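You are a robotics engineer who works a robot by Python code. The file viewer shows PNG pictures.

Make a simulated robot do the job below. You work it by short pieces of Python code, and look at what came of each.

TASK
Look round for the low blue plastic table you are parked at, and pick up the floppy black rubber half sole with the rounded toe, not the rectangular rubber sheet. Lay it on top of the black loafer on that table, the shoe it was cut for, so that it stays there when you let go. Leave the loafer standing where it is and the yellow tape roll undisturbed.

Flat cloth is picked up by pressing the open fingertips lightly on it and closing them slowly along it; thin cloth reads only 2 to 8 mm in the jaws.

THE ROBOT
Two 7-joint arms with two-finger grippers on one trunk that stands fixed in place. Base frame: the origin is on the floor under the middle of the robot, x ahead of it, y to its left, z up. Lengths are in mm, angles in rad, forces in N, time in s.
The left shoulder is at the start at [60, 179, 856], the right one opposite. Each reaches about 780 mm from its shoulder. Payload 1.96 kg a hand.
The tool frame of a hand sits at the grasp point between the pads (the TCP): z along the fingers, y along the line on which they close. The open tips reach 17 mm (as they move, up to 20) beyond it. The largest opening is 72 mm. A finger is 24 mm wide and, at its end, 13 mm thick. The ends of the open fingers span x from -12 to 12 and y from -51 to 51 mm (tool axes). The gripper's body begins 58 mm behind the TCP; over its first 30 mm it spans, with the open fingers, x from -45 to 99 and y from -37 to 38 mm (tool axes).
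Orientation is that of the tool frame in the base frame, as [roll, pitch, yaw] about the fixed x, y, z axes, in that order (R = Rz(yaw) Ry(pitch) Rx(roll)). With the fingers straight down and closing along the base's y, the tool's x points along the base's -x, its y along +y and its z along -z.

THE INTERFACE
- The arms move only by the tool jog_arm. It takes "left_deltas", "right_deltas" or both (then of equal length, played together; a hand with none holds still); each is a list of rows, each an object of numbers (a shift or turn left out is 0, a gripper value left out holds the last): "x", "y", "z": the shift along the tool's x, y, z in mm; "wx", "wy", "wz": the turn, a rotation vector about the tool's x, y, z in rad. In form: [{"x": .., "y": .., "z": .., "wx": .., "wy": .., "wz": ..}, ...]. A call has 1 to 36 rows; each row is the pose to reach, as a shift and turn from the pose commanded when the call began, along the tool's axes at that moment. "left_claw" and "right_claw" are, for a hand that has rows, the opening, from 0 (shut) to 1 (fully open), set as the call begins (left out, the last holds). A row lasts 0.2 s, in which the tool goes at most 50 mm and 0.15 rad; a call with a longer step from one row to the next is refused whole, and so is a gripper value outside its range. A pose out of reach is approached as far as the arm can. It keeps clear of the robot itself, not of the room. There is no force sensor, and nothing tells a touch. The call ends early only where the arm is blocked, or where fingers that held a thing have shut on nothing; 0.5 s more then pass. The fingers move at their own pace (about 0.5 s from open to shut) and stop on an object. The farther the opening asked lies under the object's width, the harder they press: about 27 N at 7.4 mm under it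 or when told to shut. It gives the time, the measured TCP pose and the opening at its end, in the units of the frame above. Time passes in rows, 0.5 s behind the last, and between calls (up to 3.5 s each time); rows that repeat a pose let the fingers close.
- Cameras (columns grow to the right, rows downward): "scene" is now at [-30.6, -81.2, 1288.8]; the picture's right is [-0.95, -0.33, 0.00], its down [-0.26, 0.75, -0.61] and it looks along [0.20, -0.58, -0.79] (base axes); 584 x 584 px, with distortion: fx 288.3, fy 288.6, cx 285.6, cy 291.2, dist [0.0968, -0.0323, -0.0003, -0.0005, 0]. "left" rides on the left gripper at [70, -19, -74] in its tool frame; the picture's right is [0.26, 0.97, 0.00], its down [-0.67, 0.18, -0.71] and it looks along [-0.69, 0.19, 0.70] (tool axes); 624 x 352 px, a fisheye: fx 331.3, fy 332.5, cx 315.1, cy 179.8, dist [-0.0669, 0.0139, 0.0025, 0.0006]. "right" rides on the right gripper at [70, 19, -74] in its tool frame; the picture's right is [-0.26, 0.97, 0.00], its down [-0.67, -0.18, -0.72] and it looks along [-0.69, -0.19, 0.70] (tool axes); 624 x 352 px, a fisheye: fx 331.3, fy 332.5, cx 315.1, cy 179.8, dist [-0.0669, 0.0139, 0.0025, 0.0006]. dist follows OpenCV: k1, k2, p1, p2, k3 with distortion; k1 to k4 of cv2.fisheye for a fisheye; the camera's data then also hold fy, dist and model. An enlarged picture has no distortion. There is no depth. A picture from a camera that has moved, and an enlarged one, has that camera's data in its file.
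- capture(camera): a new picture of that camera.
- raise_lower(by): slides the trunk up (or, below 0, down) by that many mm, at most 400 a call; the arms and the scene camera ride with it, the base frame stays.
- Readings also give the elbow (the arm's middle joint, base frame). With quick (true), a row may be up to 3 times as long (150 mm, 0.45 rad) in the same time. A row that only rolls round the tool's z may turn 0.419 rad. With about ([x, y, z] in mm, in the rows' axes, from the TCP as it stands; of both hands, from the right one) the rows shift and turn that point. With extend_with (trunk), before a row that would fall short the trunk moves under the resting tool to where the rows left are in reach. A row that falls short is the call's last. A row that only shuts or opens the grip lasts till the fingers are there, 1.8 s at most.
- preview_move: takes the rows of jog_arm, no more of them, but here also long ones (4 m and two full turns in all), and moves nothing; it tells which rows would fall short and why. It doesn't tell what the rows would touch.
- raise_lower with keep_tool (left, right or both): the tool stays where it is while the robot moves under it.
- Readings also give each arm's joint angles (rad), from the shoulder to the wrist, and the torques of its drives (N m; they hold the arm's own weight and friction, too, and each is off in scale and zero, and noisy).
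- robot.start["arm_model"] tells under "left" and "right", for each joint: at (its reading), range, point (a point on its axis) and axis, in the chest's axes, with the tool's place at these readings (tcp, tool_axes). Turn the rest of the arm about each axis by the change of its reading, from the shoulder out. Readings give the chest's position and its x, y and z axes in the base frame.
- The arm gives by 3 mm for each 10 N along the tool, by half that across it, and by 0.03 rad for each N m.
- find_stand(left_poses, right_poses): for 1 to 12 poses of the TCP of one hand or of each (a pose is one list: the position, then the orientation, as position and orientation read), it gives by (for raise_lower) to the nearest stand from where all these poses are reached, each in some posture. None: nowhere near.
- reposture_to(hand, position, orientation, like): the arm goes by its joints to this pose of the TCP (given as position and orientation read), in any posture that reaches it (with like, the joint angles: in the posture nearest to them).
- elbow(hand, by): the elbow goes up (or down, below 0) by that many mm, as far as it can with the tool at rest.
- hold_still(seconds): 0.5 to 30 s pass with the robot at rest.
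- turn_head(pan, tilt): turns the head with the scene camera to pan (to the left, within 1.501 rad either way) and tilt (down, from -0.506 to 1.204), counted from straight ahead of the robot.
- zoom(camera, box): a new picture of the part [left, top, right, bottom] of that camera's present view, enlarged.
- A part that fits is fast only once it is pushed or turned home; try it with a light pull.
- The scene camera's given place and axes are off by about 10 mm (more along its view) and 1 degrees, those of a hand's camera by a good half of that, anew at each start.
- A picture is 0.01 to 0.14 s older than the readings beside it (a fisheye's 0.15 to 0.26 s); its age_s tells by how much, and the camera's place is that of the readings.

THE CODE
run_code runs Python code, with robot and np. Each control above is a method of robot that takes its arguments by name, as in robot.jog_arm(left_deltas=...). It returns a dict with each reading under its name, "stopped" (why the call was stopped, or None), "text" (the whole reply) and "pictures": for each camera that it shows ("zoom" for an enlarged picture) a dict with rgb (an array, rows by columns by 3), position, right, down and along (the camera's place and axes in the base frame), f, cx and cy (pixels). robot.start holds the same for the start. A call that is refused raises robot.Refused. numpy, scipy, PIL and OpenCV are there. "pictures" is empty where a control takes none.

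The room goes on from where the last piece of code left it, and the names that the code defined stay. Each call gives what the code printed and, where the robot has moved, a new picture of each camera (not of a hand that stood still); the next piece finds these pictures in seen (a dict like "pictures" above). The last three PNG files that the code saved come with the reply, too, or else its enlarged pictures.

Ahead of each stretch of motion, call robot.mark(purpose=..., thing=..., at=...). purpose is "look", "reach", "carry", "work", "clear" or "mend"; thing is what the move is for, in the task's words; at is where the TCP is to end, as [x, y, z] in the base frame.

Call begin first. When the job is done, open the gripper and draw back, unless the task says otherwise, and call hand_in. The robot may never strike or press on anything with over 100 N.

Request:
begin()

```text
The code runs in /workdir/runs/start0.
time_s: 0.0
left_position: [427.4, -25.8, 747.8]
left_orientation: [3.141, 0.0, -3.139]
left_grip_width: 71.9
left_joint angles: [-0.482, 0.424, 0.03, 1.759, -0.014, 0.958, 0.518]
left_joint torques: [-0.36, -10.64, 0.07, -4.69, 0.04, -0.05, -0.05]
left_elbow: [184.8, 112.0, 1085.2]
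right_position: [358.9, -417.4, 737.8]
right_orientation: [3.141, -0.002, -3.142]
right_grip_width: 72.0
right_joint angles: [0.691, 0.323, 0.017, 1.941, -0.007, 0.878, -0.67]
right_joint torques: [0.36, -12.67, 0.11, -5.43, 0.04, 0.05, -0.01]
right_elbow: [153.6, -254.5, 1101.1]
trunk travel left (down, up): [-401.0, 589.0]
chest position: [1.0, -1.5, 855.8]
chest axes: [[1.0, 0.0002, -0.0015], [-0.0002, 1.0, 0.0012], [0.0015, -0.0012, 1.0]]
head pan, tilt: [-1.239, 0.911]
at 0 s; pictures: scene, right, left
```

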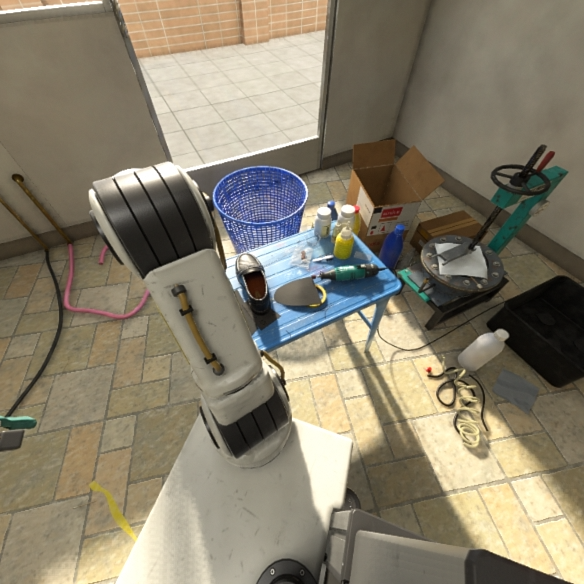

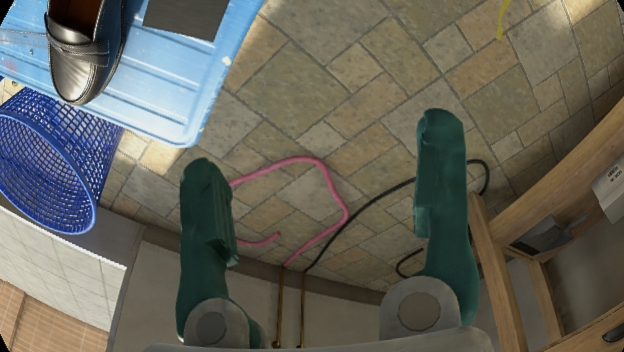

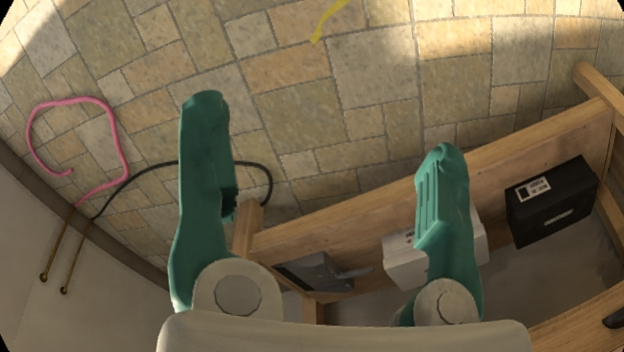

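```python
from PIL import Image
import cv2
print(robot.start.keys())
for k,v in robot.start['pictures'].items():
    print(k,{a:b for a,b in v.items() if a!='rgb'})
print(robot.start['arm_model'])
z1=robot.zoom(camera='scene',box=[210,190,410,390])
z2=robot.zoom(camera='scene',box=[230,240,340,350])
print(z2['text'])
print({a:b for a,b in z2['pictures']['zoom'].items() if a!='rgb'})
```

```text
dict_keys(['stopped', 'text', 'time_s', 'left_position', 'left_orientation', 'left_grip_width', 'left_joint angles', 'left_joint torques', 'left_elbow', 'right_position', 'right_orientation', 'right_grip_width', 'right_joint angles', 'right_joint torques', 'right_elbow', 'trunk travel left (down, up)', 'chest position', 'chest axes', 'head pan, tilt', 'pictures', 'arm_model'])
scene {'position': array([ -30.6,  -81.2, 1288.8]), 'right': array([-0.9454, -0.3258,  0.001 ]), 'down': array([-0.2583,  0.7478, -0.6117]), 'along': array([ 0.1985, -0.5786, -0.7911]), 'f': 288.3, 'cx': 285.6, 'cy': 291.2, 'fy': 288.6, 'dist': array([ 0.0968, -0.0323, -0.0003, -0.0005,  0.    ]), 'model': 'radial', 'age_s': 0.051}
right {'position': array([ 288.6, -398.9,  812.2]), 'right': array([2.611e-01, 9.653e-01, 7.000e-04]), 'down': array([ 0.6757, -0.1833,  0.714 ]), 'along': array([ 0.6894, -0.186 , -0.7001]), 'f': 331.3, 'cx': 315.1, 'cy': 179.8, 'fy': 332.5, 'dist': array([-0.0669,  0.0139,  0.0025,  0.0006]), 'model': 'fisheye', 'age_s': 0.189}
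left {'position': array([356.9, -45.3, 822.3]), 'right': array([-2.649e-01,  9.643e-01, -4.000e-04]), 'down': array([0.6734, 0.1853, 0.7157]), 'along': array([ 0.6902,  0.1893, -0.6985]), 'f': 331.3, 'cx': 315.1, 'cy': 179.8, 'fy': 332.5, 'dist': array([-0.0669,  0.0139,  0.0025,  0.0006]), 'model': 'fisheye', 'age_s': 0.219}
{'left': {'at': [-0.48189, 0.42342, 0.03037, 1.75842, -0.01396, 0.95853, 0.51924], 'range': [[-2.25147, 2.25147], [-0.31416, 2.70526], [-2.56563, 2.56563], [0.03491, 2.56563], [-2.86234, 2.86234], [-2.00713, 0.95993], [-3.00197, 3.00197]], 'point': [[58.9, 179.5, -99.7], [58.7, 179.6, 0.3], [88.1, 164.3, 74.2], [184.1, 112.9, 232.4], [272.9, 62.9, 203.5], [424.5, -23.7, 81.7], [424.7, -23.9, 11.7]], 'axis': [[-0.0015, 0.0012, 1.0], [0.4635, 0.8861, -0.0004], [-0.3628, 0.1894, -0.9124], [0.4879, 0.8728, -0.0128], [-0.7123, 0.4066, 0.5721], [0.4948, 0.869, -0.0014], [-0.0022, 0.0029, 1.0]], 'slides': [False, False, False, False, False, False, False], 'tcp': [424.9, -24.2, -106.3], 'tool_axes': [[-1.0, -0.0015, -0.0022], [-0.0015, 1.0, -0.0029], [0.0022, -0.0029, -1.0]]}, 'right': {'at': [0.69185, 0.32341, 0.0178, 1.94028, -0.00716, 0.87755, -0.67056], 'range': [[-2.25147, 2.25147], [-0.31416, 2.70526], [-2.56563, 2.56563], [0.03491, 2.56563], [-2.86234, 2.86234], [-2.00713, 0.95993], [-3.00197, 3.00197]], 'point': [[58.9, -177.6, -99.3], [58.7, -177.5, 0.7], [78.4, -193.8, 77.5], [150.0, -252.4, 245.9], [227.6, -314.2, 208.7], [356.2, -416.1, 73.0], [356.3, -416.2, 3.0]], 'axis': [[0.0015, -0.0012, -1.0], [0.6379, 0.7701, 0.0], [0.2433, -0.2016, 0.9488], [0.6249, 0.7807, 0.0056], [0.6039, -0.4788, -0.6372], [0.6213, 0.7836, 0.0001], [0.002, -0.0015, -1.0]], 'slides': [False, False, False, False, False, False, False], 'tcp': [356.6, -416.4, -115.0], 'tool_axes':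 [[-1.0, -0.0002, -0.002], [-0.0002, 1.0, -0.0015], [0.002, -0.0015, -1.0]]}}
5.33 times; it has an f, cx and cy of its own
{'position': array([ -30.6,  -81.2, 1288.8]), 'right': array([-0.9454, -0.3258,  0.001 ]), 'down': array([-0.2583,  0.7478, -0.6117]), 'along': array([ 0.1985, -0.5786, -0.7911]), 'f': 1536.7, 'cx': 295.0, 'cy': 271.9, 'age_s': 0.051}
at 0 s; pictures: 002_zoom.png, 003_zoom.png
```

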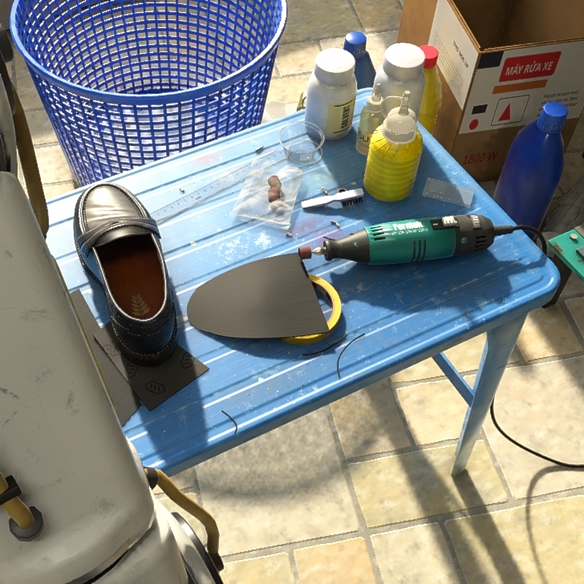

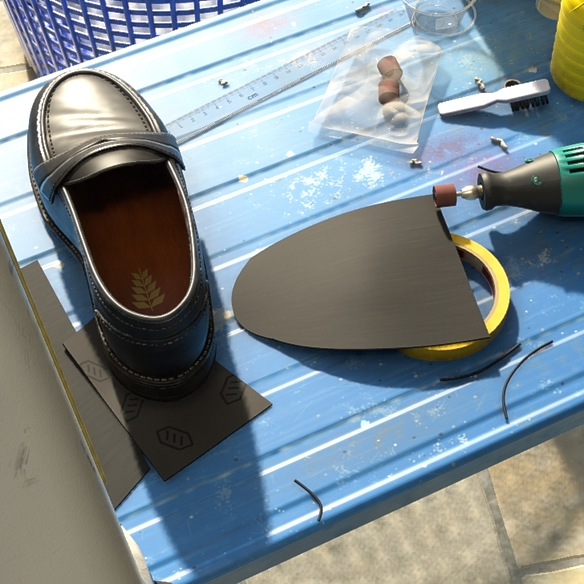

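```python
from scipy.spatial.transform import Rotation as Rot
def ray(p,u,v):
    if 'dist' in p and p.get('model')=='fisheye':
        K=np.array([[p['f'],0,p['cx']],[0,p['fy'],p['cy']],[0,0,1.]])
        x,y=cv2.fisheye.undistortPoints(np.array([[[u,v]]],float),K,np.array(p['dist'],float))[0,0]
    elif 'dist' in p:
        K=np.array([[p['f'],0,p['cx']],[0,p['fy'],p['cy']],[0,0,1.]])
        x,y=cv2.undistortPoints(np.array([[[u,v]]],float),K,np.array(p['dist'],float))[0,0]
    else:
        x=(u-p['cx'])/p['f'];y=(v-p['cy'])/p['f']
    d=p['right']*x+p['down']*y+p['along']
    return np.array(p['position'],float),d/np.linalg.norm(d)
def onz(p,u,v,z):
    o,d=ray(p,u,v);return o+d*(z-o[2])/d[2]
def tri(*obs):
    A=np.zeros((3,3));b=np.zeros(3);rs=[ray(*o) for o in obs]
    for o,d in rs:
        M=np.eye(3)-np.outer(d,d);A+=M;b+=M@o
    X=np.linalg.solve(A,b)
    return X,[float(np.linalg.norm(np.cross(X-o,d))) for o,d in rs]
def proj(p,X):
    X=np.atleast_2d(np.array(X,float))-p['position']
    c=np.stack([X@p['right'],X@p['down'],X@p['along']],1)
    if 'dist' in p:
        K=np.array([[p['f'],0,p['cx']],[0,p['fy'],p['cy']],[0,0,1.]])
        if p['model']=='fisheye':
            return cv2.fisheye.projectPoints(c[None],np.zeros(3),np.zeros(3),K,np.array(p['dist'],float))[0][0]
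        return cv2.projectPoints(c,np.zeros(3),np.zeros(3),K,np.array(p['dist'],float))[0][:,0]
    return np.stack([p['cx']+p['f']*c[:,0]/c[:,2],p['cy']+p['f']*c[:,1]/c[:,2]],1)
def save(p,name,s=2):
    im=Image.fromarray(p['rgb']);im.resize((int(im.width*s),int(im.height*s)),Image.LANCZOS).save(name)
np.set_printoptions(precision=1,suppress=True)
S1=z1['pictures']['zoom'];S2=z2['pictures']['zoom']
S3=robot.zoom(camera='scene',box=[255,245,352,342])['pictures']['zoom']
R1=robot.zoom(camera='right',box=[0,0,280,160])['pictures']['zoom']
S4=robot.zoom(camera='scene',box=[205,240,302,337])['pictures']['zoom']
save(S3,'a.png');save(R1,'b.png');save(S4,'c.png')
print(R1['rgb'].shape,{a:b for a,b in R1.items() if a!='rgb'})
```

```text
(624, 624, 3) {'position': array([ 288.6, -398.9,  812.2]), 'right': array([0.3, 1. , 0. ]), 'down': array([ 0.7, -0.2,  0.7]), 'along': array([ 0.7, -0.2, -0.7]), 'f': 299.3, 'cx': 641.8, 'cy': 641.8, 'age_s': 0.189}
at 0 s; pictures: a.png, b.png, c.png
```

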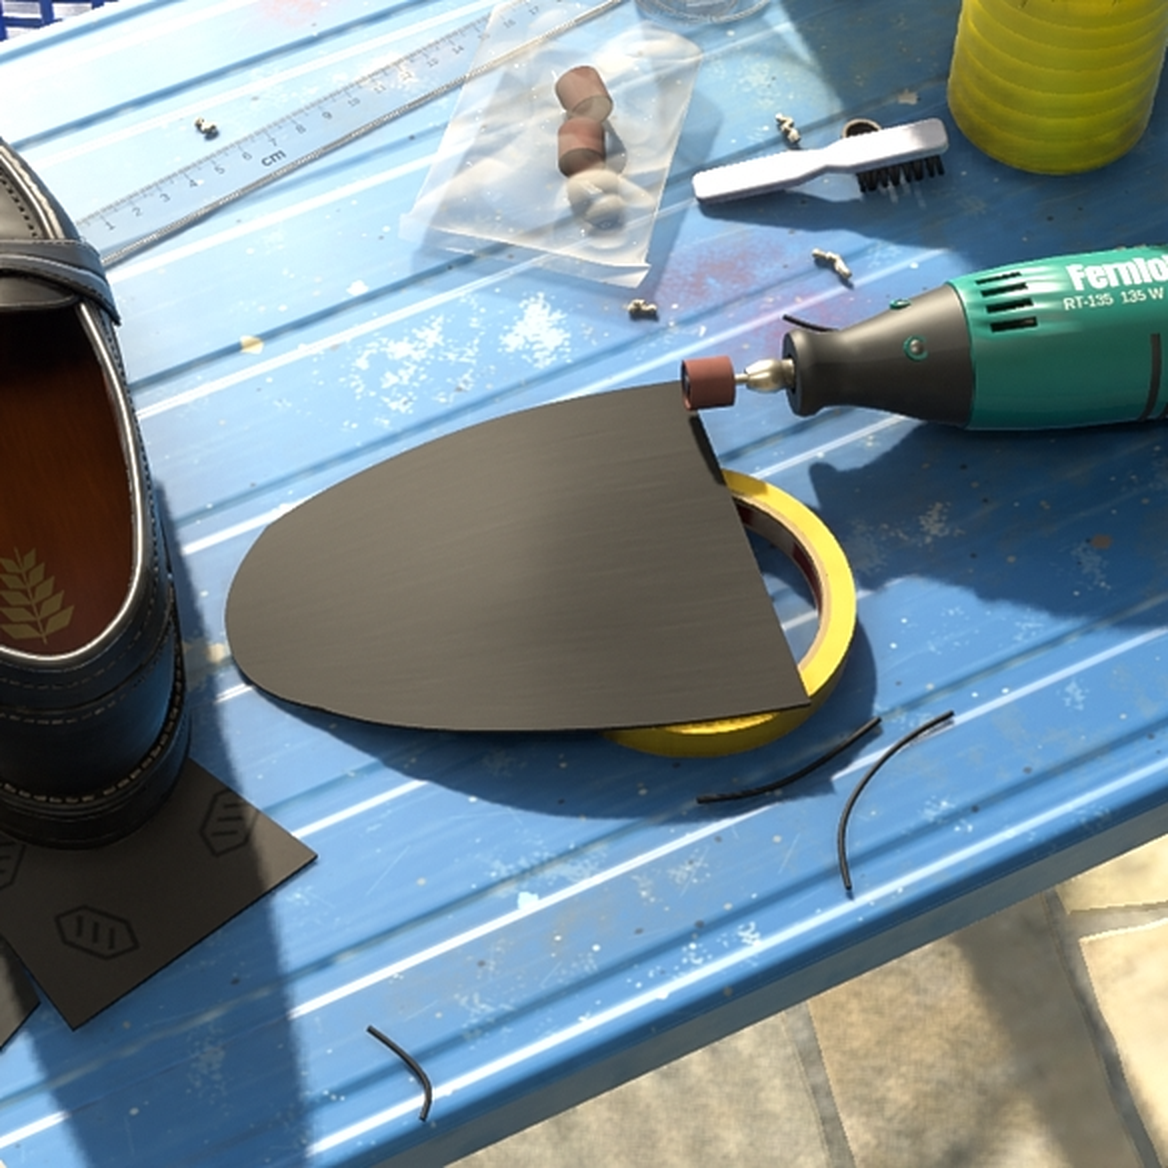

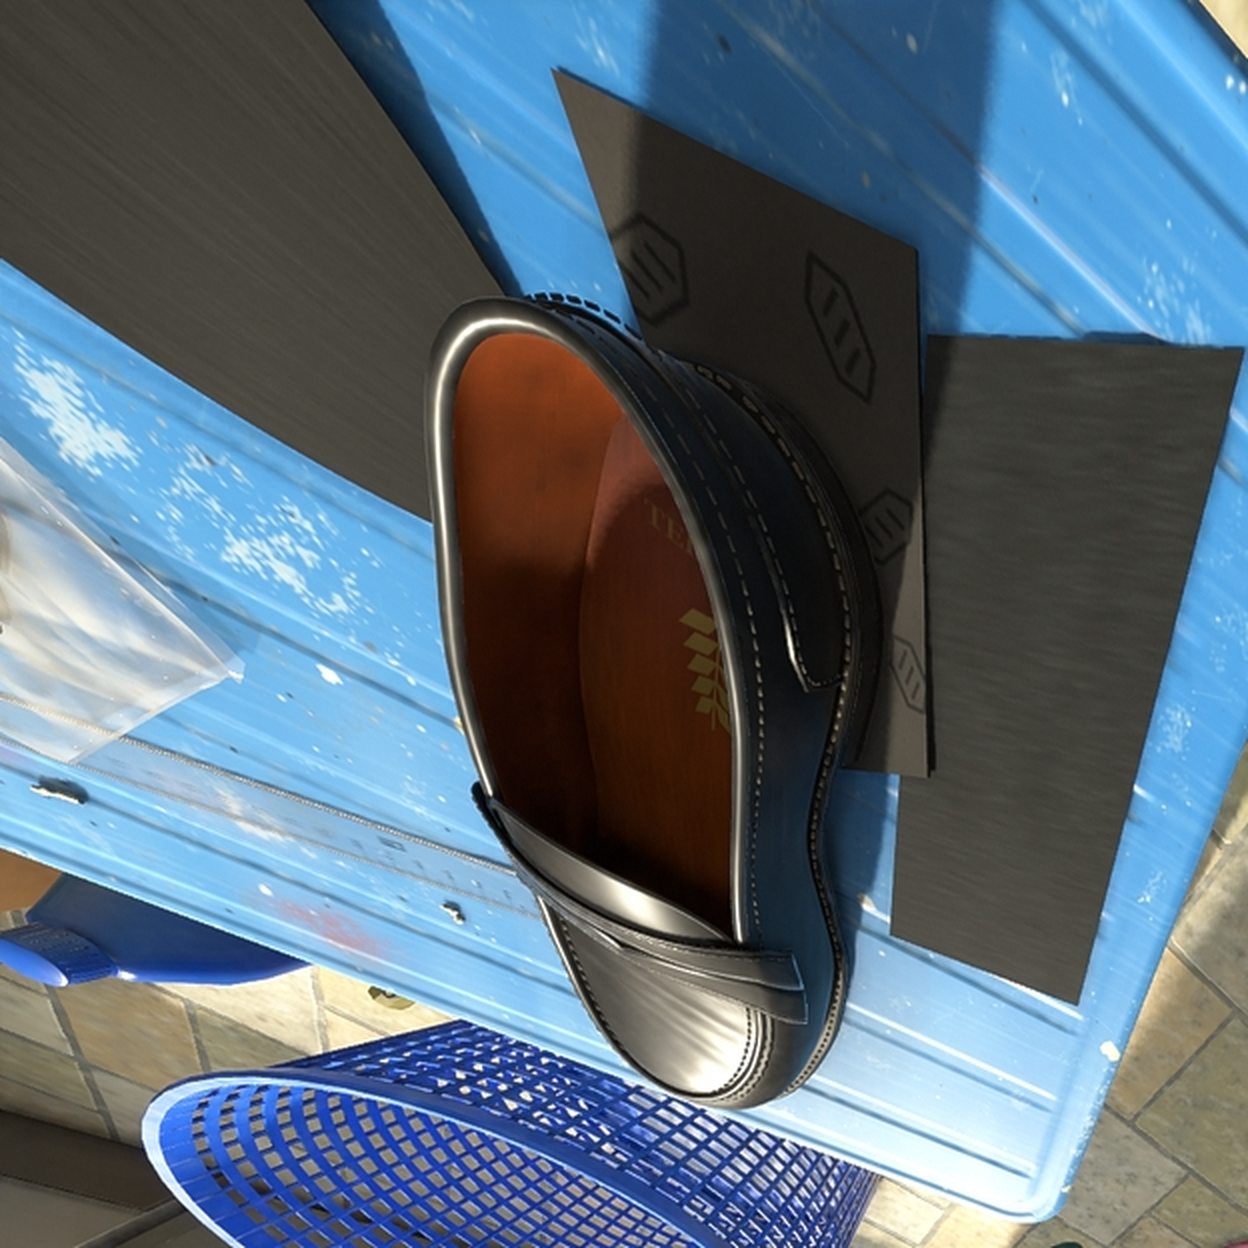

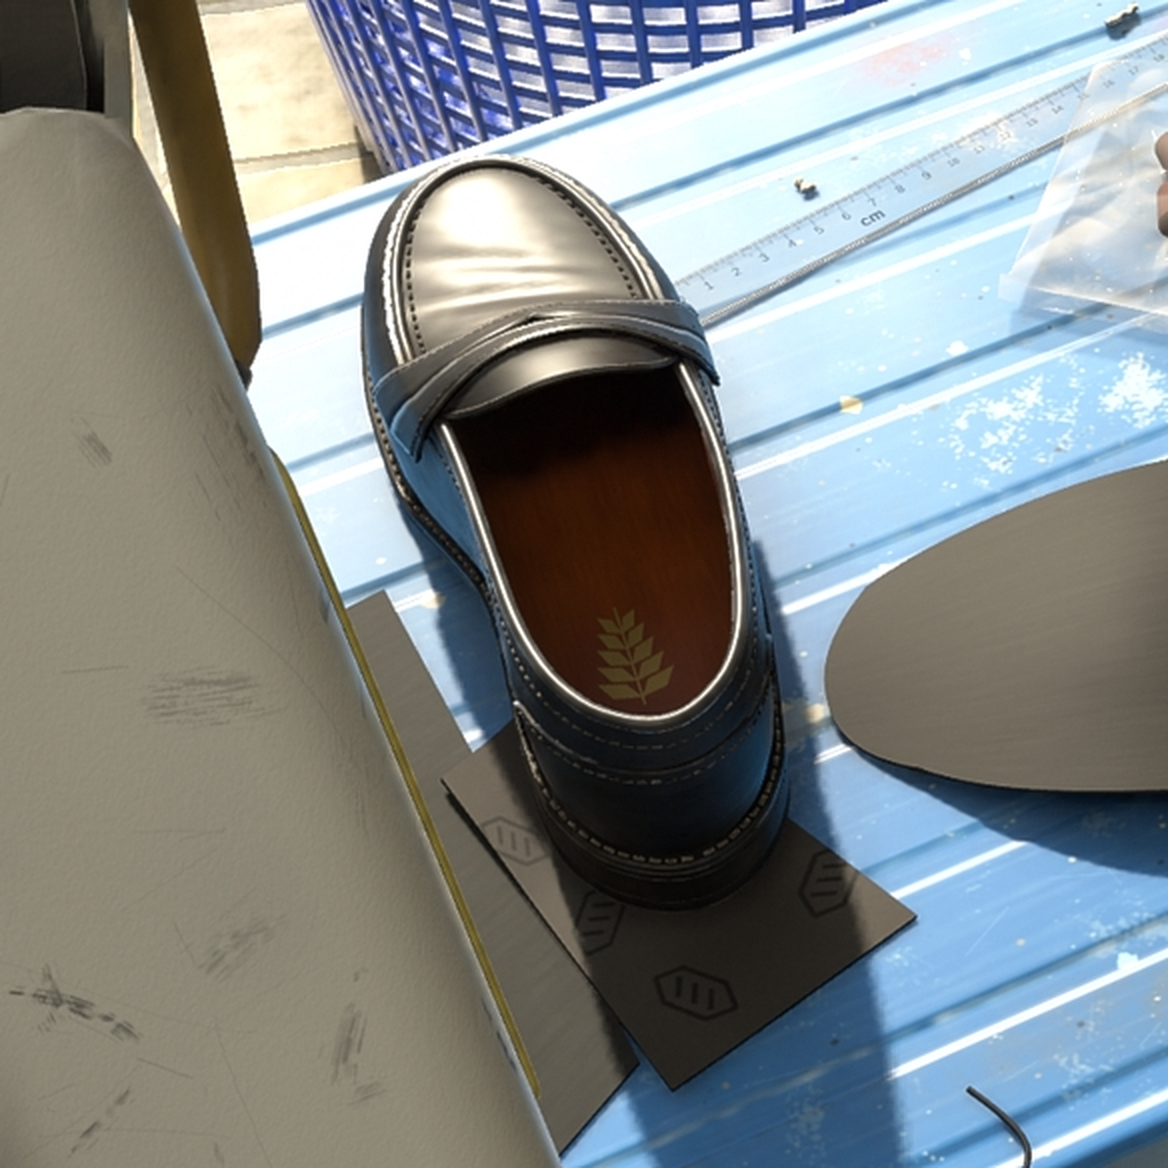

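```python
np.set_printoptions(precision=3,suppress=True)
pairs={'sheetA':((916,915),(553,68)),'sheetB':((673,1089),(917,249)),'sheetC':((441,779),(929,776)),'rect':((385,590),(891,932)),'rect2':((638,1064),(928,335)),
'screw':((805,186),(455,912)),'screw2':((1122,18),(60,792)),'bag':((1000,280),(243,675)),'spot':((432,599),(868,903)),'tongueL':((445,418),(738,940)),'tongueR':((678,362),(495,805)),'strapL':((417,460),(795,953)),'heel':((650,722),(487,320)),'toe':((490,165),(715,1095))}
for k,(a,b) in pairs.items():
    X,e=tri((S4,a[0]/2,a[1]/2),(R1,b[0]/2,b[1]/2));print(k,X.round(1),np.round(e,1))
```

```text
sheetA [ 145.7 -544.6  510.4] [6. 6.]
sheetB [ 187.2 -475.   512.8] [5.2 5.2]
sheetC [ 278.6 -538.5  521.2] [5.1 5.1]
rect [ 320.3 -593.4  517.3] [6.1 6.1]
rect2 [ 198.5 -480.   511.8] [4.5 4.5]
screw [ 266.5 -793.1  501.2] [7.9 7.9]
screw2 [ 194.4 -897.6  501.6] [8.8 8.8]
bag [ 193.8 -766.1  510.1] [8.2 8.2]
spot [ 308.8 -598.4  512. ] [6.1 6.1]
tongueL [ 304.  -617.5  569.2] [6.5 6.5]
tongueR [ 252.2 -659.2  567.7] [6. 6.]
strapL [ 314.4 -615.4  550.5] [6.3 6.3]
heel [ 204.6 -529.7  602.5] [2.1 2.1]
toe [ 379.  -798.2  468.4] [8.5 8.5]
at 0 s; pictures: none, as the robot has not moved
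```

```python
for k,(u,v,z) in {'toe':(225,620,512),'c_far':(680,381,520),'c_near':(809,705,530),'edge_near':(500,729,525),'edge_near2':(350,717,518),'edge_far':(450,430,515),'tapeR':(856,600,528),'tape_b':(700,757,510),'drum':(705,383,533)}.items():
    print(k,onz(S3,u/2,v/2,z).round(1))
def topview(p,z,x0,x1,y0,y1,s=3,grid=50):
    # picture right = -x, picture down = +y (as seen from the robot facing -y)
    W=int((x1-x0)*s);H=int((y1-y0)*s)
    xs=x1-np.arange(W)/s;ys=y0+np.arange(H)/s
    XX,YY=np.meshgrid(xs,ys)
    P=np.stack([XX.ravel(),YY.ravel(),np.full(XX.size,z)],1)
    uv=proj(p,P).reshape(H,W,2).astype(np.float32)
    im=cv2.remap(p['rgb'],uv[...,0],uv[...,1],cv2.INTER_CUBIC)
    for x in range(int(np.ceil(x0/grid)*grid),int(x1)+1,grid):
        c=int((x1-x)*s);cv2.line(im,(c,0),(c,H),(255,0,0),1);cv2.putText(im,str(x),(c+2,12),0,0.45,(255,0,0),1)
    for y in range(int(np.ceil(y0/grid)*grid),int(y1)+1,grid):
        r=int((y-y0)*s);cv2.line(im,(0,r),(W,r),(255,0,0),1);cv2.putText(im,str(y),(2,r-2),0,0.45,(255,0,0),1)
    return im
Image.fromarray(topview(S1,512,-200,420,-900,-380,2)).save('a.png')
S5=robot.zoom(camera='scene',box=[270,265,334,329])['pictures']['zoom']
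im=(255*(S5['rgb']/255.)**0.6).astype(np.uint8)
Image.fromarray(im).resize((1168,1168),Image.LANCZOS).save('b.png')
```

```text
toe [ 194.8 -615.   512. ]
c_far [  97.9 -733.7  520. ]
c_near [  32.5 -627.   530. ]
edge_near [ 109. -596.  525.]
edge_near2 [ 149.7 -591.3  518. ]
edge_far [ 156.4 -698.3  515. ]
tapeR [  29.4 -666.8  528. ]
tape_b [  57.7 -615.   510. ]
drum [  88.8 -724.3  533. ]
at 0 s; pictures: a.png, b.png
```

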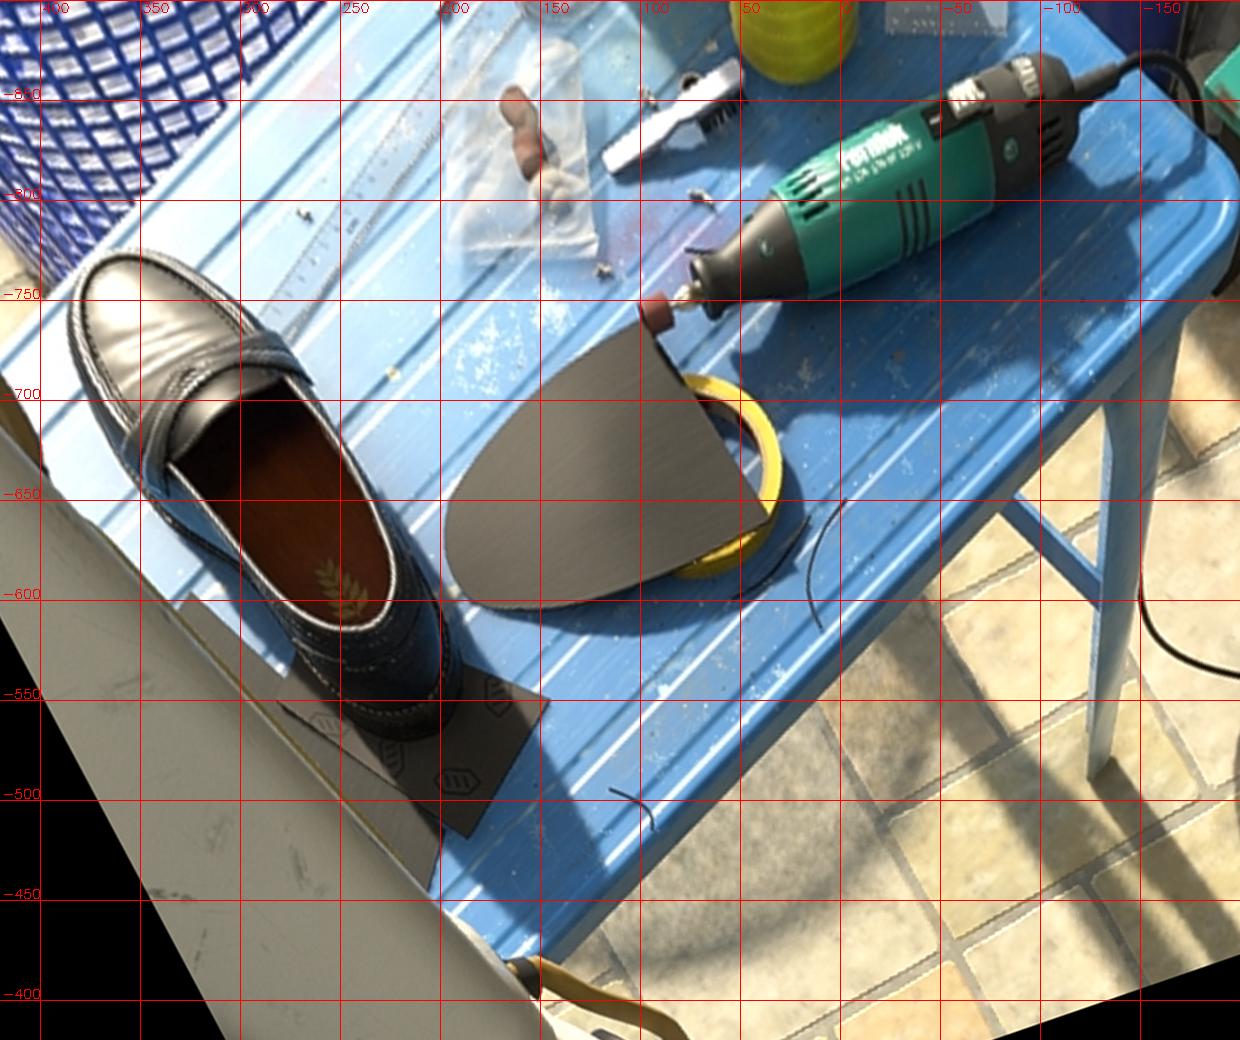

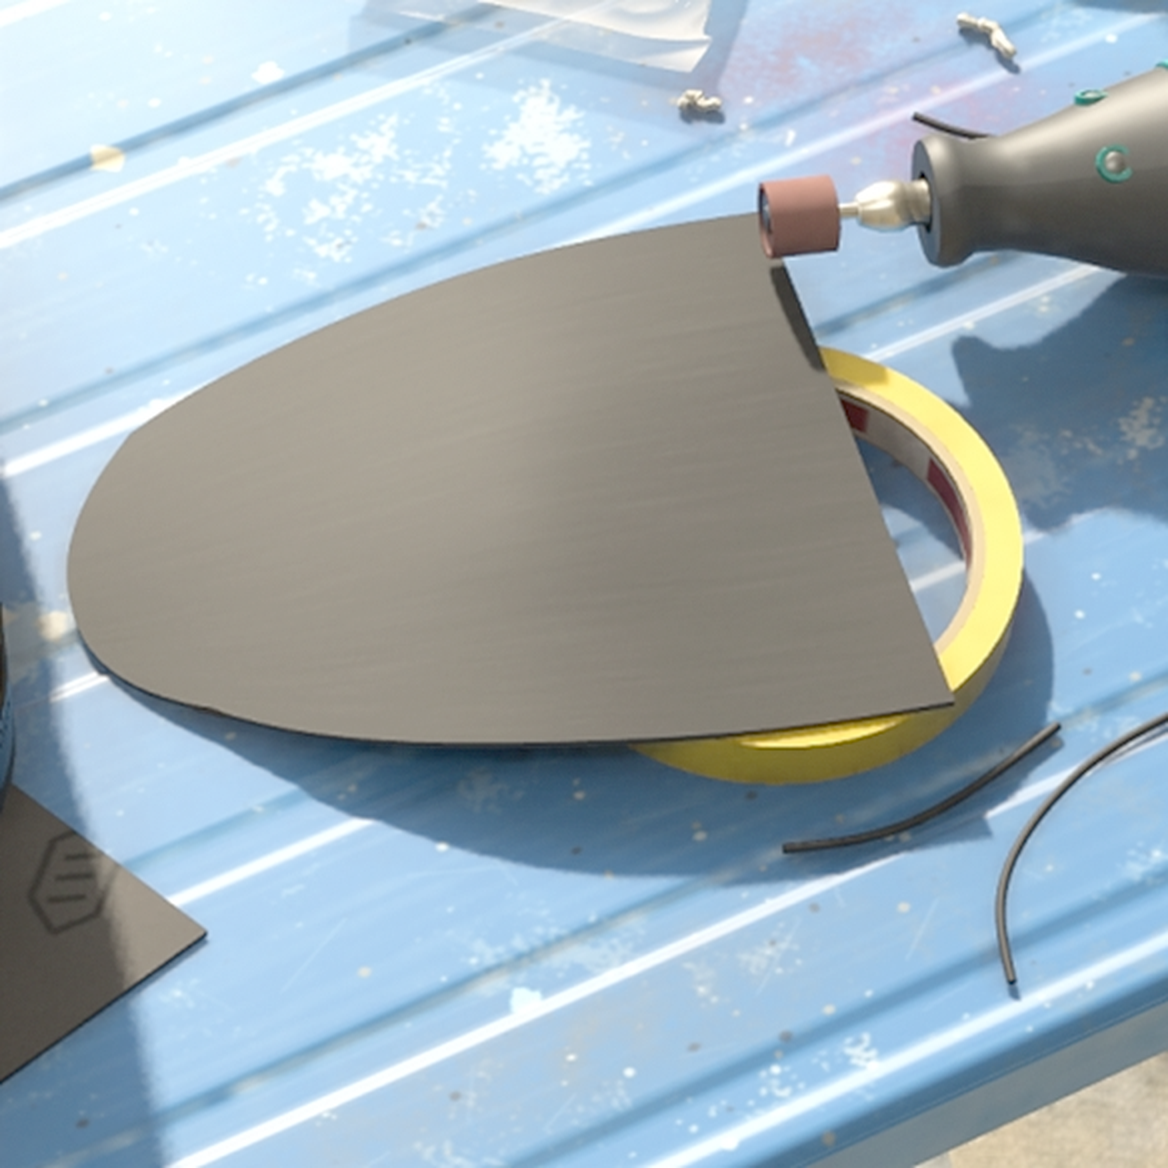

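```python
F1=robot.zoom(camera='right',box=[130,140,310,320])['pictures']['zoom']
F2=robot.zoom(camera='right',box=[350,95,550,295])['pictures']['zoom']
def sv(p,name,s=2,g=0.6):
    im=(255*(p['rgb']/255.)**g).astype(np.uint8);im=Image.fromarray(im);im.resize((int(im.width*s),int(im.height*s)),Image.LANCZOS).save(name)
sv(F1,'a.png',1.5);sv(F2,'b.png',1.5)
for p in (F1,F2):print(p['f'],p['cx'],p['cy'])
```

```text
907.5 638.0 133.9
727.8 -77.3 262.8
at 0 s; pictures: a.png, b.png
```

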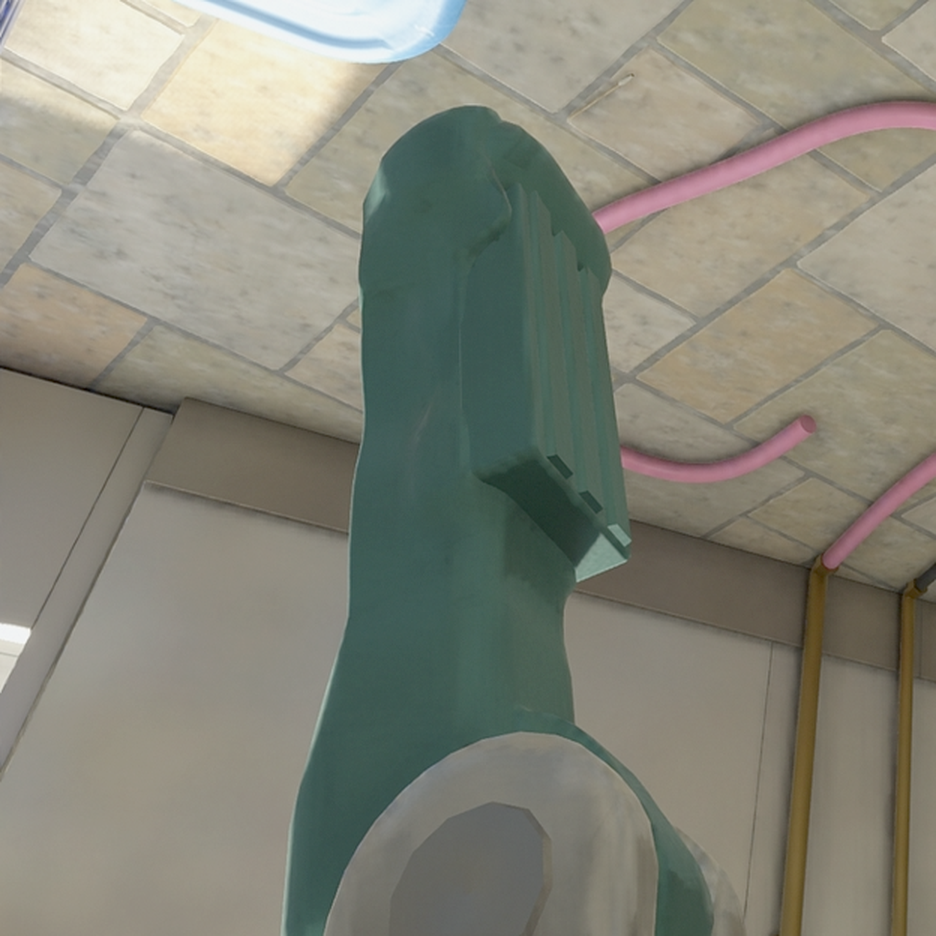

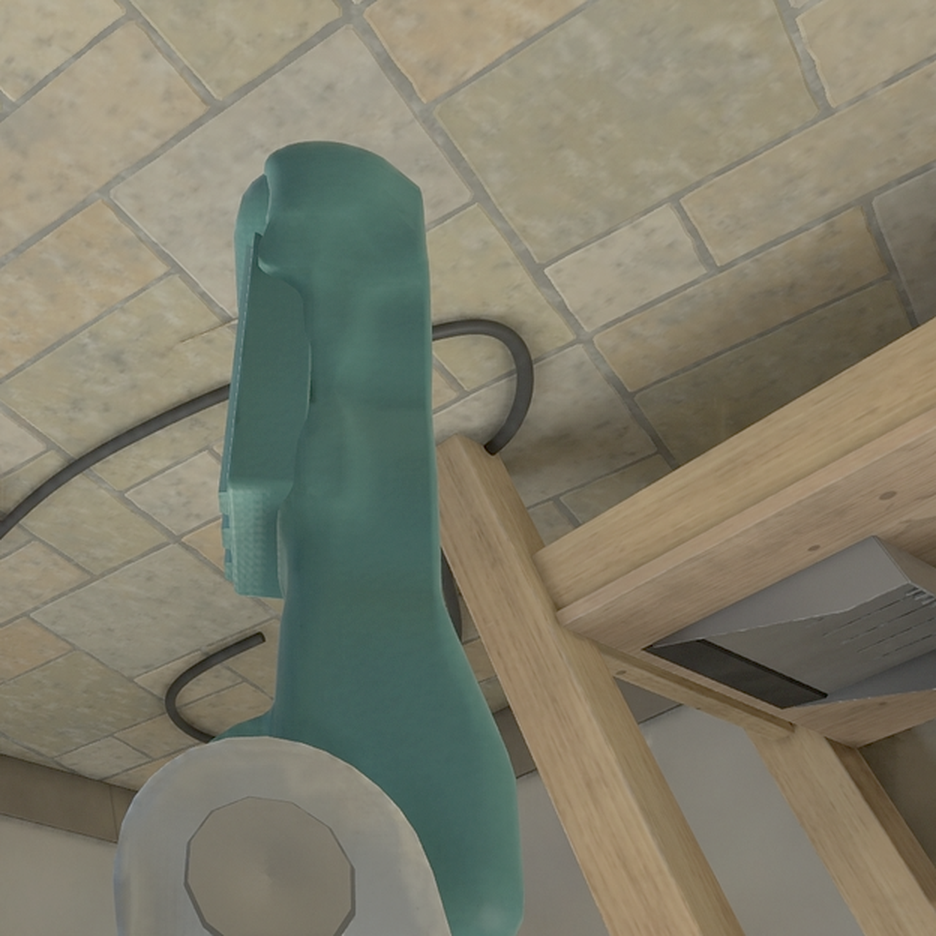

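```python
st=robot.start
def pose(r,h='right'):
    return np.array(r[h+'_position'],float),Rot.from_euler('xyz',r[h+'_orientation']).as_matrix()
P0,R0=pose(st)
def ontool(p,u,v,P,R,axis,val):
    o,d=ray(p,u,v);o=R.T@(o-P);d=R.T@d
    return o+d*(val-o[axis])/d[axis]
for uv in [(266,165),(285,146),(320,141),(360,150),(395,170),(420,190),(427,260),(432,400),(440,590),(480,690),(516,780),(522,920),(257,233),(230,480),(270,737),(270,878)]:
    print(uv,ontool(F2,uv[0]/1.5,uv[1]/1.5,P0,R0,0,11).round(1),ontool(F2,uv[0]/1.5,uv[1]/1.5,P0,R0,0,7).round(1))
# tape circle
from scipy.optimize import least_squares
def fitc(P):
    f=lambda q:np.hypot(P[:,0]-q[0],P[:,1]-q[1])-q[2]
    r=least_squares(f,[P[:,0].mean(),P[:,1].mean(),40]);return r.x,np.abs(r.fun).max()
top=[(825,347),(880,363),(940,402),(990,460),(1022,540),(1012,610),(985,660),(955,692),(890,730),(830,745),(790,747),(745,742)]
bot=[(630,745),(680,768),(730,780),(780,785),(830,780),(880,764),(930,735),(970,700)]
ZT=510
print(fitc(np.array([onz(S5,u/2,v/2,ZT) for u,v in bot])))
for h in (10,12,14,16):print(h,fitc(np.array([onz(S5,u/2,v/2,ZT+h) for u,v in top])))
sh=[(1030,575),(1048,620),(1054,670),(1048,720),(1020,775),(990,810)]
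print('shadow',fitc(np.array([onz(S5,u/2,v/2,ZT) for u,v in sh])))
print(onz(S5,990/2,836/2,ZT),onz(S5,955/2,706/2,ZT+12),onz(S5,955/2,706/2,ZT+15))
```

```text
(266, 165) [11.  36.1  4.5] [ 7.  37.3  9.8]
(285, 146) [11.  38.2  6.6] [ 7.  39.6 12. ]
(320, 141) [11.  41.   6.2] [ 7.  42.5 11.6]
(360, 150) [11.  43.6  3.8] [ 7.  45.3  9.1]
(395, 170) [11.  45.2  0.3] [ 7.  47.   5.3]
(420, 190) [11.  46.1 -2.8] [ 7. 48.  2.]
(427, 260) [ 11.   44.  -10.9] [ 7.  45.7 -6.6]
(432, 400) [ 11.   39.9 -24.2] [  7.   41.4 -20.9]
(440, 590) [ 11.   35.7 -38.4] [  7.   36.8 -36. ]
(480, 690) [ 11.   35.6 -44.7] [  7.   36.7 -42.7]
(516, 780) [ 11.   35.5 -49.7] [  7.   36.6 -48.1]
(522, 920) [ 11.   33.3 -56.2] [  7.   34.3 -55. ]
(257, 233) [11.  33.4 -4. ] [ 7.  34.4  0.7]
(230, 480) [ 11.   26.1 -28.1] [  7.   26.6 -24.9]
(270, 737) [ 11.   24.4 -45.9] [  7.   24.8 -44. ]
(270, 878) [ 11.   22.6 -53.3] [  7.   22.9 -51.9]
(array([  73.565, -655.65 ,   43.891]), np.float64(0.3314294560377604))
10 (array([  74.765, -659.321,   46.725]), np.float64(0.7283294746136448))
12 (array([  74.491, -657.817,   46.603]), np.float64(0.7264347584424087))
14 (array([  74.216, -656.313,   46.482]), np.float64(0.7245400395619228))
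16 (array([  73.942, -654.809,   46.36 ]), np.float64(0.7226453211756834))
shadow (array([  67.537, -642.915,   50.597]), np.float64(0.1463317157529218))
[  20.444 -615.773  510.   ] [  32.446 -632.511  522.   ] [  32.199 -630.354  525.   ]
at 0 s; pictures: none, as the robot has not moved
```

```python
c,_=fitc(np.array([onz(S5,u/2,v/2,ZT+12) for u,v in top]))
Psh=np.array([onz(S5,u/2,v/2,ZT) for u,v in sh])
cs=onz(S5,990/2,836/2,ZT)
def f(q):
    s=q[:2];h=q[2]
    r=np.hypot(*(Psh[:,:2]-c[:2]-12*s).T)-c[2]
    return np.r_[r,onz(S5,955/2,706/2,ZT+h)[:2]+h*s-cs[:2]]
r=least_squares(f,[-.8,1,14]);print(r.x,r.fun);sun=r.x[:2]
edge=[(100,670),(150,693),(200,708),(250,720),(300,731),(350,738),(400,743),(450,745),(500,746),(560,745),(620,743),(700,738),(780,730),(860,719),(950,707)]
shad=[(85,665),(130,690),(180,708),(215,722),(260,755),(310,790),(370,820),(440,845),(520,866),(600,877),(700,884),(780,882),(850,873),(920,855),(990,836)]
SH=np.array([onz(S5,u/2,v/2,ZT)[:2] for u,v in shad])
t=np.linspace(0,len(SH)-1,1000);SHd=np.stack([np.interp(t,range(len(SH)),SH[:,i]) for i in (0,1)],1)
for u,v in edge:
    hs=np.arange(0,25,0.1);ds=[np.min(np.linalg.norm(SHd-(onz(S5,u/2,v/2,ZT+h)[:2]+h*sun),axis=1)) for h in hs]
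    h=hs[np.argmin(ds)];X=onz(S5,u/2,v/2,ZT+h);print((u,v),X.round(1),'h',round(h,1),'from tape',round(np.hypot(*(X[:2]-c[:2]))-c[2],1))
```

```text
[-0.933  1.214 13.053] [ 0.531  0.062 -0.307 -0.109 -0.09   0.372 -0.266 -0.14 ]
(100, 670) [ 182.1 -597.9  510.4] h 0.4 from tape 76.6
(150, 693) [ 171.8 -596.   510.5] h 0.5 from tape 68.6
(200, 708) [ 162.  -595.6  510.9] h 0.9 from tape 60.8
(250, 720) [ 152.  -594.3  513.5] h 3.5 from tape 53.6
(300, 731) [ 142.1 -593.1  516.3] h 6.3 from tape 47.0
(350, 738) [ 132.7 -593.2  518.4] h 8.4 from tape 40.4
(400, 743) [ 123.7 -594.1  519.8] h 9.8 from tape 33.9
(450, 745) [ 114.9 -595.7  521.1] h 11.1 from tape 27.5
(500, 746) [ 106.3 -597.7  522.2] h 12.2 from tape 21.4
(560, 745) [  96.2 -600.8  523.1] h 13.1 from tape 14.5
(620, 743) [  86.2 -604.1  523.8] h 13.8 from tape 8.3
(700, 738) [  73.1 -609.3  524.5] h 14.5 from tape 1.9
(780, 730) [  60.1 -615.4  524.7] h 14.7 from tape -1.9
(860, 719) [  47.5 -622.7  524.2] h 14.2 from tape -2.3
(950, 707) [  33.1 -631.2  523.1] h 13.1 from tape 2.6
at 0 s; pictures: none, as the robot has not moved
```

```python
from scipy.spatial.transform import Slerp
from scipy.interpolate import CubicSpline
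def ori(az,th,roll=0):
    az,th=np.radians([az,th])
    z=np.array([np.cos(az)*np.cos(th),np.sin(az)*np.cos(th),-np.sin(th)])
    x=np.array([np.sin(az),-np.cos(az),0]);y=np.cross(z,x)
    return np.stack([x,y,z],1)@Rot.from_euler('z',roll,degrees=True).as_matrix()
def rows_from(P,R,poses):
    out=[]
    for p,r in poses:
        d=R.T@(np.array(p)-P);w=Rot.from_matrix(R.T@r).as_rotvec()
        out.append(dict(x=float(d[0]),y=float(d[1]),z=float(d[2]),wx=float(w[0]),wy=float(w[1]),wz=float(w[2])))
    return out
def bez(pts,t):
    pts=[np.array(p,float) for p in pts]
    while len(pts)>1: pts=[(1-t)*a+t*b for a,b in zip(pts,pts[1:])]
    return pts[0]
ease=lambda t:0.35*t+0.65*(3*t*t-2*t**3)
def path(pts,Ra,Rb,n):
    sl=Slerp([0,1],Rot.from_matrix([Ra,Rb]))
    return [(bez(pts,min(1,ease(t))),sl(min(1,ease(t))).as_matrix()) for t in np.arange(1,n+1)/n]
def steps(P,R,poses):
    pp=[(P,R)]+poses
    return max(np.linalg.norm(a[0]-b[0]) for a,b in zip(pp,pp[1:])),max(Rot.from_matrix(a[1].T@b[1]).magnitude() for a,b in zip(pp,pp[1:]))
Rg=ori(-74,33)
pre=np.array([82,-540,592.])
ps=path([P0,[230,-430,738],[85,-480,690],pre],R0,Rg,14)
print(steps(P0,R0,ps))
for p,r in ps:print(p.round(0))
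more=[([100,-603,532],Rg),([110,-600,700],ori(-80,10)),([290,-570,700],ori(-145,5)),([300,-565,600],ori(-145,5))]
print(robot.preview_move(right_deltas=rows_from(P0,R0,ps+more))['text'])
am=st['arm_model']['right']
def fk(q,chest=None):
    cp=np.array(st['chest position']) if chest is None else np.array(chest);CA=np.array(st['chest axes']).T
    R=np.eye(3);t=np.zeros(3);pts=[];axs=[]
    for i in range(7):
        p=np.array(am['point'][i]);a=np.array(am['axis'][i]);a=a/np.linalg.norm(a)
        pts.append(cp+CA@(R@p+t));axs.append(CA@R@a)
        Ri=Rot.from_rotvec(a*(q[i]-am['at'][i])).as_matrix()
        t=t+R@(p-Ri@p);R=R@Ri
    return cp+CA@(R@np.array(am['tcp'])+t),CA@R@np.array(am['tool_axes']).T,np.array(pts),np.array(axs)
def ik(q,p,r):
    q=np.array(q,float)
    for _ in range(200):
        P,R,pts,axs=fk(q)
        e=np.r_[(np.array(p)-P)/300,Rot.from_matrix(r@R.T).as_rotvec()]
        if np.linalg.norm(e)<1e-3:break
        e*=min(1,0.05/np.linalg.norm(e))
        J=np.vstack([np.cross(axs,P-pts).T/300,axs.T])
        q+=J.T@np.linalg.solve(J@J.T+1e-4*np.eye(6),e)
    return q
q=st['right_joint angles']
for p,r in ps+more:
    q=ik(q,p,r);print(q.round(2),fk(q)[2][3].round(0),fk(q)[2][5].round(0))
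```

```text
(np.float64(35.61788136570075), 0.09709360204437999)
[ 346. -419.  738.]
[ 325. -421.  737.]
[ 300. -426.  735.]
[ 270. -432.  730.]
[ 237. -440.  724.]
[ 205. -449.  714.]
[ 173. -461.  702.]
[ 145. -474.  687.]
[ 122. -487.  670.]
[ 104. -501.  651.]
[  93. -513.  633.]
[  86. -525.  616.]
[  83. -534.  602.]
[  82. -540.  592.]
right hand would fall short: row 7, 8, 9, 10, 11, 12, 13, 14, 15 (row 7: joint 4 at its end (1 is at the shoulder); short by 33.0 mm and 0.087 rad; another posture of the arm reaches the last pose; with extend_with the robot looks for a place from which the rows are in reach)
[ 0.69  0.29  0.01  2.   -0.03  0.83 -0.67] [ 144. -249. 1105.] [ 345. -413.  926.]
[ 0.7   0.23 -0.01  2.09 -0.08  0.76 -0.68] [ 132. -240. 1111.] [ 323. -406.  924.]
[ 0.71  0.16 -0.04  2.2  -0.14  0.67 -0.68] [ 116. -230. 1118.] [ 295. -398.  920.]
[ 0.73  0.08 -0.08  2.32 -0.23  0.56 -0.68] [ 100. -219. 1122.] [ 263. -390.  913.]
[ 0.76  0.02 -0.12  2.44 -0.37  0.43 -0.65] [  86. -210. 1125.] [ 227. -382.  902.]
[ 0.81 -0.01 -0.18  2.55 -0.61  0.27 -0.52] [  77. -206. 1126.] [ 191. -377.  887.]
[ 0.88  0.01 -0.23  2.64 -1.48  0.12  0.2 ] [  76. -212. 1126.] [ 155. -373.  867.]
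[ 1.08  0.09 -0.18  2.69 -2.94  0.22  1.53] [  81. -232. 1122.] [ 123. -371.  843.]
[ 1.23  0.22 -0.16  2.7  -3.26  0.46  1.72] [  85. -267. 1112.] [  95. -372.  815.]
[ 1.31  0.38 -0.18  2.67 -3.38  0.69  1.73] [  88. -308. 1094.] [  73. -374.  787.]
[ 1.36  0.54 -0.2   2.62 -3.44  0.88  1.72] [  88. -345. 1070.] [  57. -377.  758.]
[ 1.4   0.68 -0.2   2.56 -3.46  1.03  1.7 ] [  87. -374. 1044.] [  47. -382.  732.]
[ 1.42  0.79 -0.2   2.5  -3.47  1.13  1.69] [  86. -394. 1021.] [  41. -385.  710.]
[ 1.43  0.87 -0.19  2.45 -3.47  1.2   1.68] [  85. -405. 1005.] [  38. -388.  694.]
[ 1.42  1.11 -0.14  2.1  -3.4   1.08  1.69] [  94. -433.  947.] [  57. -451.  634.]
[ 1.38  0.68 -0.1   2.44 -3.22  1.38  1.64] [  93. -373. 1044.] [  78. -418.  733.]
[ 0.89  1.16  0.37  1.36 -1.53  1.9   0.98] [ 234. -374.  934.] [ 443. -463.  716.]
[ 0.81  1.49  0.33  1.06 -1.56  1.87  1.02] [ 254. -369.  844.] [ 453. -457.  616.]
at 0 s; pictures: scene
```

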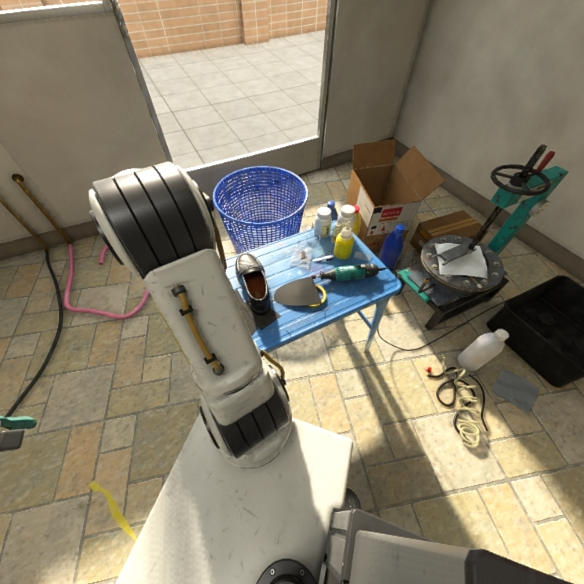

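```python
def path2(pts,a0,a1,n,fa=None,ft=None):
    out=[]
    for t in np.arange(1,n+1)/n:
        s=min(1,ease(t));sa=fa(s) if fa else s;stt=ft(s) if ft else s
        out.append((bez(pts,s),ori(a0[0]+(a1[0]-a0[0])*sa,a0[1]+(a1[1]-a0[1])*stt,a0[2]+(a1[2]-a0[2])*sa)))
    return out
pre=np.array([87,-556,578.])
for name,ps in {'slerp':path([P0,[290,-570,745],[87,-600,720],pre],R0,Rg,14),'slerp2':path([P0,[270,-520,720],[87,-560,700],pre],R0,Rg,14)}.items():
    print(name,steps(P0,R0,ps))
    more=[([100,-603,532],Rg),([120,-620,640],ori(-80,20)),([290,-570,700],ori(-145,10)),([300,-565,600],ori(-145,10))]
    print(robot.preview_move(right_deltas=rows_from(P0,R0,ps+more))['text'])
    q=st['right_joint angles']
    for p,r in ps+more:
        q=ik(q,p,r);print(np.round(p),q.round(2),fk(q)[2][3].round(0),fk(q)[2][5].round(0))
```

```text
slerp (np.float64(39.21861843264701), 0.09709360204437999)
every row is in reach
[ 351. -433.  738.] [ 0.71  0.33  0.    1.94 -0.03  0.85 -0.69] [ 151. -257. 1101.] [ 351. -426.  926.]
[ 338. -454.  739.] [ 0.73  0.32 -0.02  1.95 -0.06  0.81 -0.73] [ 146. -258. 1102.] [ 336. -438.  926.]
[ 319. -479.  739.] [ 0.77  0.3  -0.05  1.98 -0.1   0.74 -0.78] [ 140. -259. 1103.] [ 315. -451.  924.]
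[ 295. -503.  737.] [ 0.81  0.28 -0.09  2.03 -0.15  0.64 -0.84] [ 132. -260. 1106.] [ 288. -461.  920.]
[ 265. -527.  732.] [ 0.86  0.27 -0.13  2.09 -0.19  0.51 -0.91] [ 124. -261. 1108.] [ 254. -469.  911.]
[ 231. -546.  725.] [ 0.92  0.25 -0.17  2.17 -0.23  0.35 -0.98] [ 116. -263. 1109.] [ 217. -473.  898.]
[ 197. -560.  714.] [ 1.    0.26 -0.2   2.24 -0.27  0.16 -1.05] [ 109. -268. 1108.] [ 179. -472.  879.]
[ 165. -570.  699.] [ 1.09  0.29 -0.21  2.32 -0.31 -0.05 -1.11] [ 104. -280. 1105.] [ 142. -467.  855.]
[ 137. -574.  680.] [ 1.14  0.36 -0.26  2.37 -0.36 -0.28 -1.16] [ 105. -298. 1097.] [ 110. -459.  826.]
[ 115. -574.  658.] [ 1.18  0.47 -0.3   2.41 -0.37 -0.52 -1.21] [ 108. -323. 1082.] [  83. -447.  793.]
[ 100. -571.  635.] [ 1.22  0.6  -0.32  2.42 -0.36 -0.75 -1.25] [ 112. -352. 1060.] [  64. -435.  760.]
[  91. -566.  612.] [ 1.25  0.74 -0.32  2.41 -0.34 -0.95 -1.3 ] [ 115. -378. 1033.] [  52. -422.  728.]
[  88. -560.  592.] [ 1.27  0.86 -0.3   2.39 -0.31 -1.1  -1.33] [ 117. -398. 1007.] [  46. -412.  700.]
[  87. -556.  578.] [ 1.28  0.95 -0.29  2.37 -0.28 -1.2  -1.35] [ 118. -411.  986.] [  44. -404.  680.]
[ 100 -603  532] [ 1.29  1.13 -0.24  2.1  -0.23 -1.11 -1.34] [ 123. -430.  942.] [  57. -451.  634.]
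[ 120 -620  640] [ 1.22  0.84 -0.22  2.28 -0.03 -1.19 -1.39] [ 130. -391. 1012.] [  89. -446.  704.]
[ 290 -570  700] [ 0.76  1.08  0.17  1.39  1.81 -1.72 -2.18] [ 248. -350.  953.] [ 442. -464.  733.]
[ 300 -565  600] [ 0.72  1.41  0.16  1.12  1.8  -1.7  -2.12] [ 268. -354.  866.] [ 451. -459.  633.]
slerp2 (np.float64(37.93691212762776), 0.09709360204437999)
every row is in reach
[ 349. -428.  736.] [ 0.7   0.32  0.    1.96 -0.03  0.84 -0.68] [ 150. -255. 1102.] [ 349. -421.  924.]
[ 334. -442.  733.] [ 0.72  0.3  -0.02  2.01 -0.07  0.77 -0.71] [ 144. -253. 1104.] [ 332. -427.  920.]
[ 313. -460.  729.] [ 0.75  0.27 -0.05  2.07 -0.12  0.69 -0.75] [ 136. -252. 1107.] [ 309. -432.  915.]
[ 286. -478.  724.] [ 0.78  0.24 -0.09  2.14 -0.18  0.57 -0.78] [ 127. -250. 1110.] [ 280. -436.  907.]
[ 256. -496.  717.] [ 0.82  0.22 -0.14  2.23 -0.25  0.43 -0.82] [ 119. -249. 1113.] [ 246. -439.  896.]
[ 223. -513.  708.] [ 0.85  0.21 -0.21  2.31 -0.34  0.26 -0.84] [ 113. -250. 1113.] [ 209. -440.  881.]
[ 190. -527.  697.] [ 0.83  0.23 -0.35  2.38 -0.47  0.06 -0.82] [ 114. -255. 1112.] [ 171. -439.  862.]
[ 159. -538.  683.] [ 0.74  0.31 -0.55  2.44 -0.51 -0.18 -0.85] [ 129. -266. 1104.] [ 136. -435.  839.]
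[ 133. -546.  666.] [ 0.76  0.43 -0.63  2.47 -0.49 -0.43 -0.92] [ 146. -289. 1090.] [ 106. -431.  812.]
[ 112. -552.  647.] [ 0.81  0.58 -0.65  2.48 -0.45 -0.68 -0.97] [ 162. -317. 1067.] [  81. -425.  782.]
[  99. -555.  627.] [ 0.87  0.74 -0.63  2.47 -0.39 -0.89 -1.01] [ 174. -347. 1038.] [  63. -419.  752.]
[  91. -556.  607.] [ 0.92  0.88 -0.59  2.44 -0.33 -1.07 -1.05] [ 181. -370. 1007.] [  52. -413.  723.]
[  88. -556.  590.] [ 0.96  0.99 -0.56  2.4  -0.27 -1.19 -1.08] [ 184. -387.  980.] [  46. -408.  698.]
[  87. -556.  578.] [ 0.98  1.06 -0.53  2.37 -0.22 -1.26 -1.1 ] [ 185. -396.  962.] [  44. -404.  680.]
[ 100 -603  532] [ 1.02  1.22 -0.47  2.1  -0.17 -1.16 -1.08] [ 184. -412.  920.] [  57. -451.  634.]
[ 120 -620  640] [ 0.9   0.93 -0.5   2.28  0.02 -1.19 -1.15] [ 192. -374.  993.] [  89. -446.  704.]
[ 290 -570  700] [ 0.53  1.08 -0.15  1.39  2.04 -1.55 -2.24] [ 276. -313.  954.] [ 442. -464.  733.]
[ 300 -565  600] [ 0.54  1.41 -0.13  1.12  2.07 -1.56 -2.18] [ 291. -323.  867.] [ 451. -459.  633.]
at 0 s; pictures: scene
```

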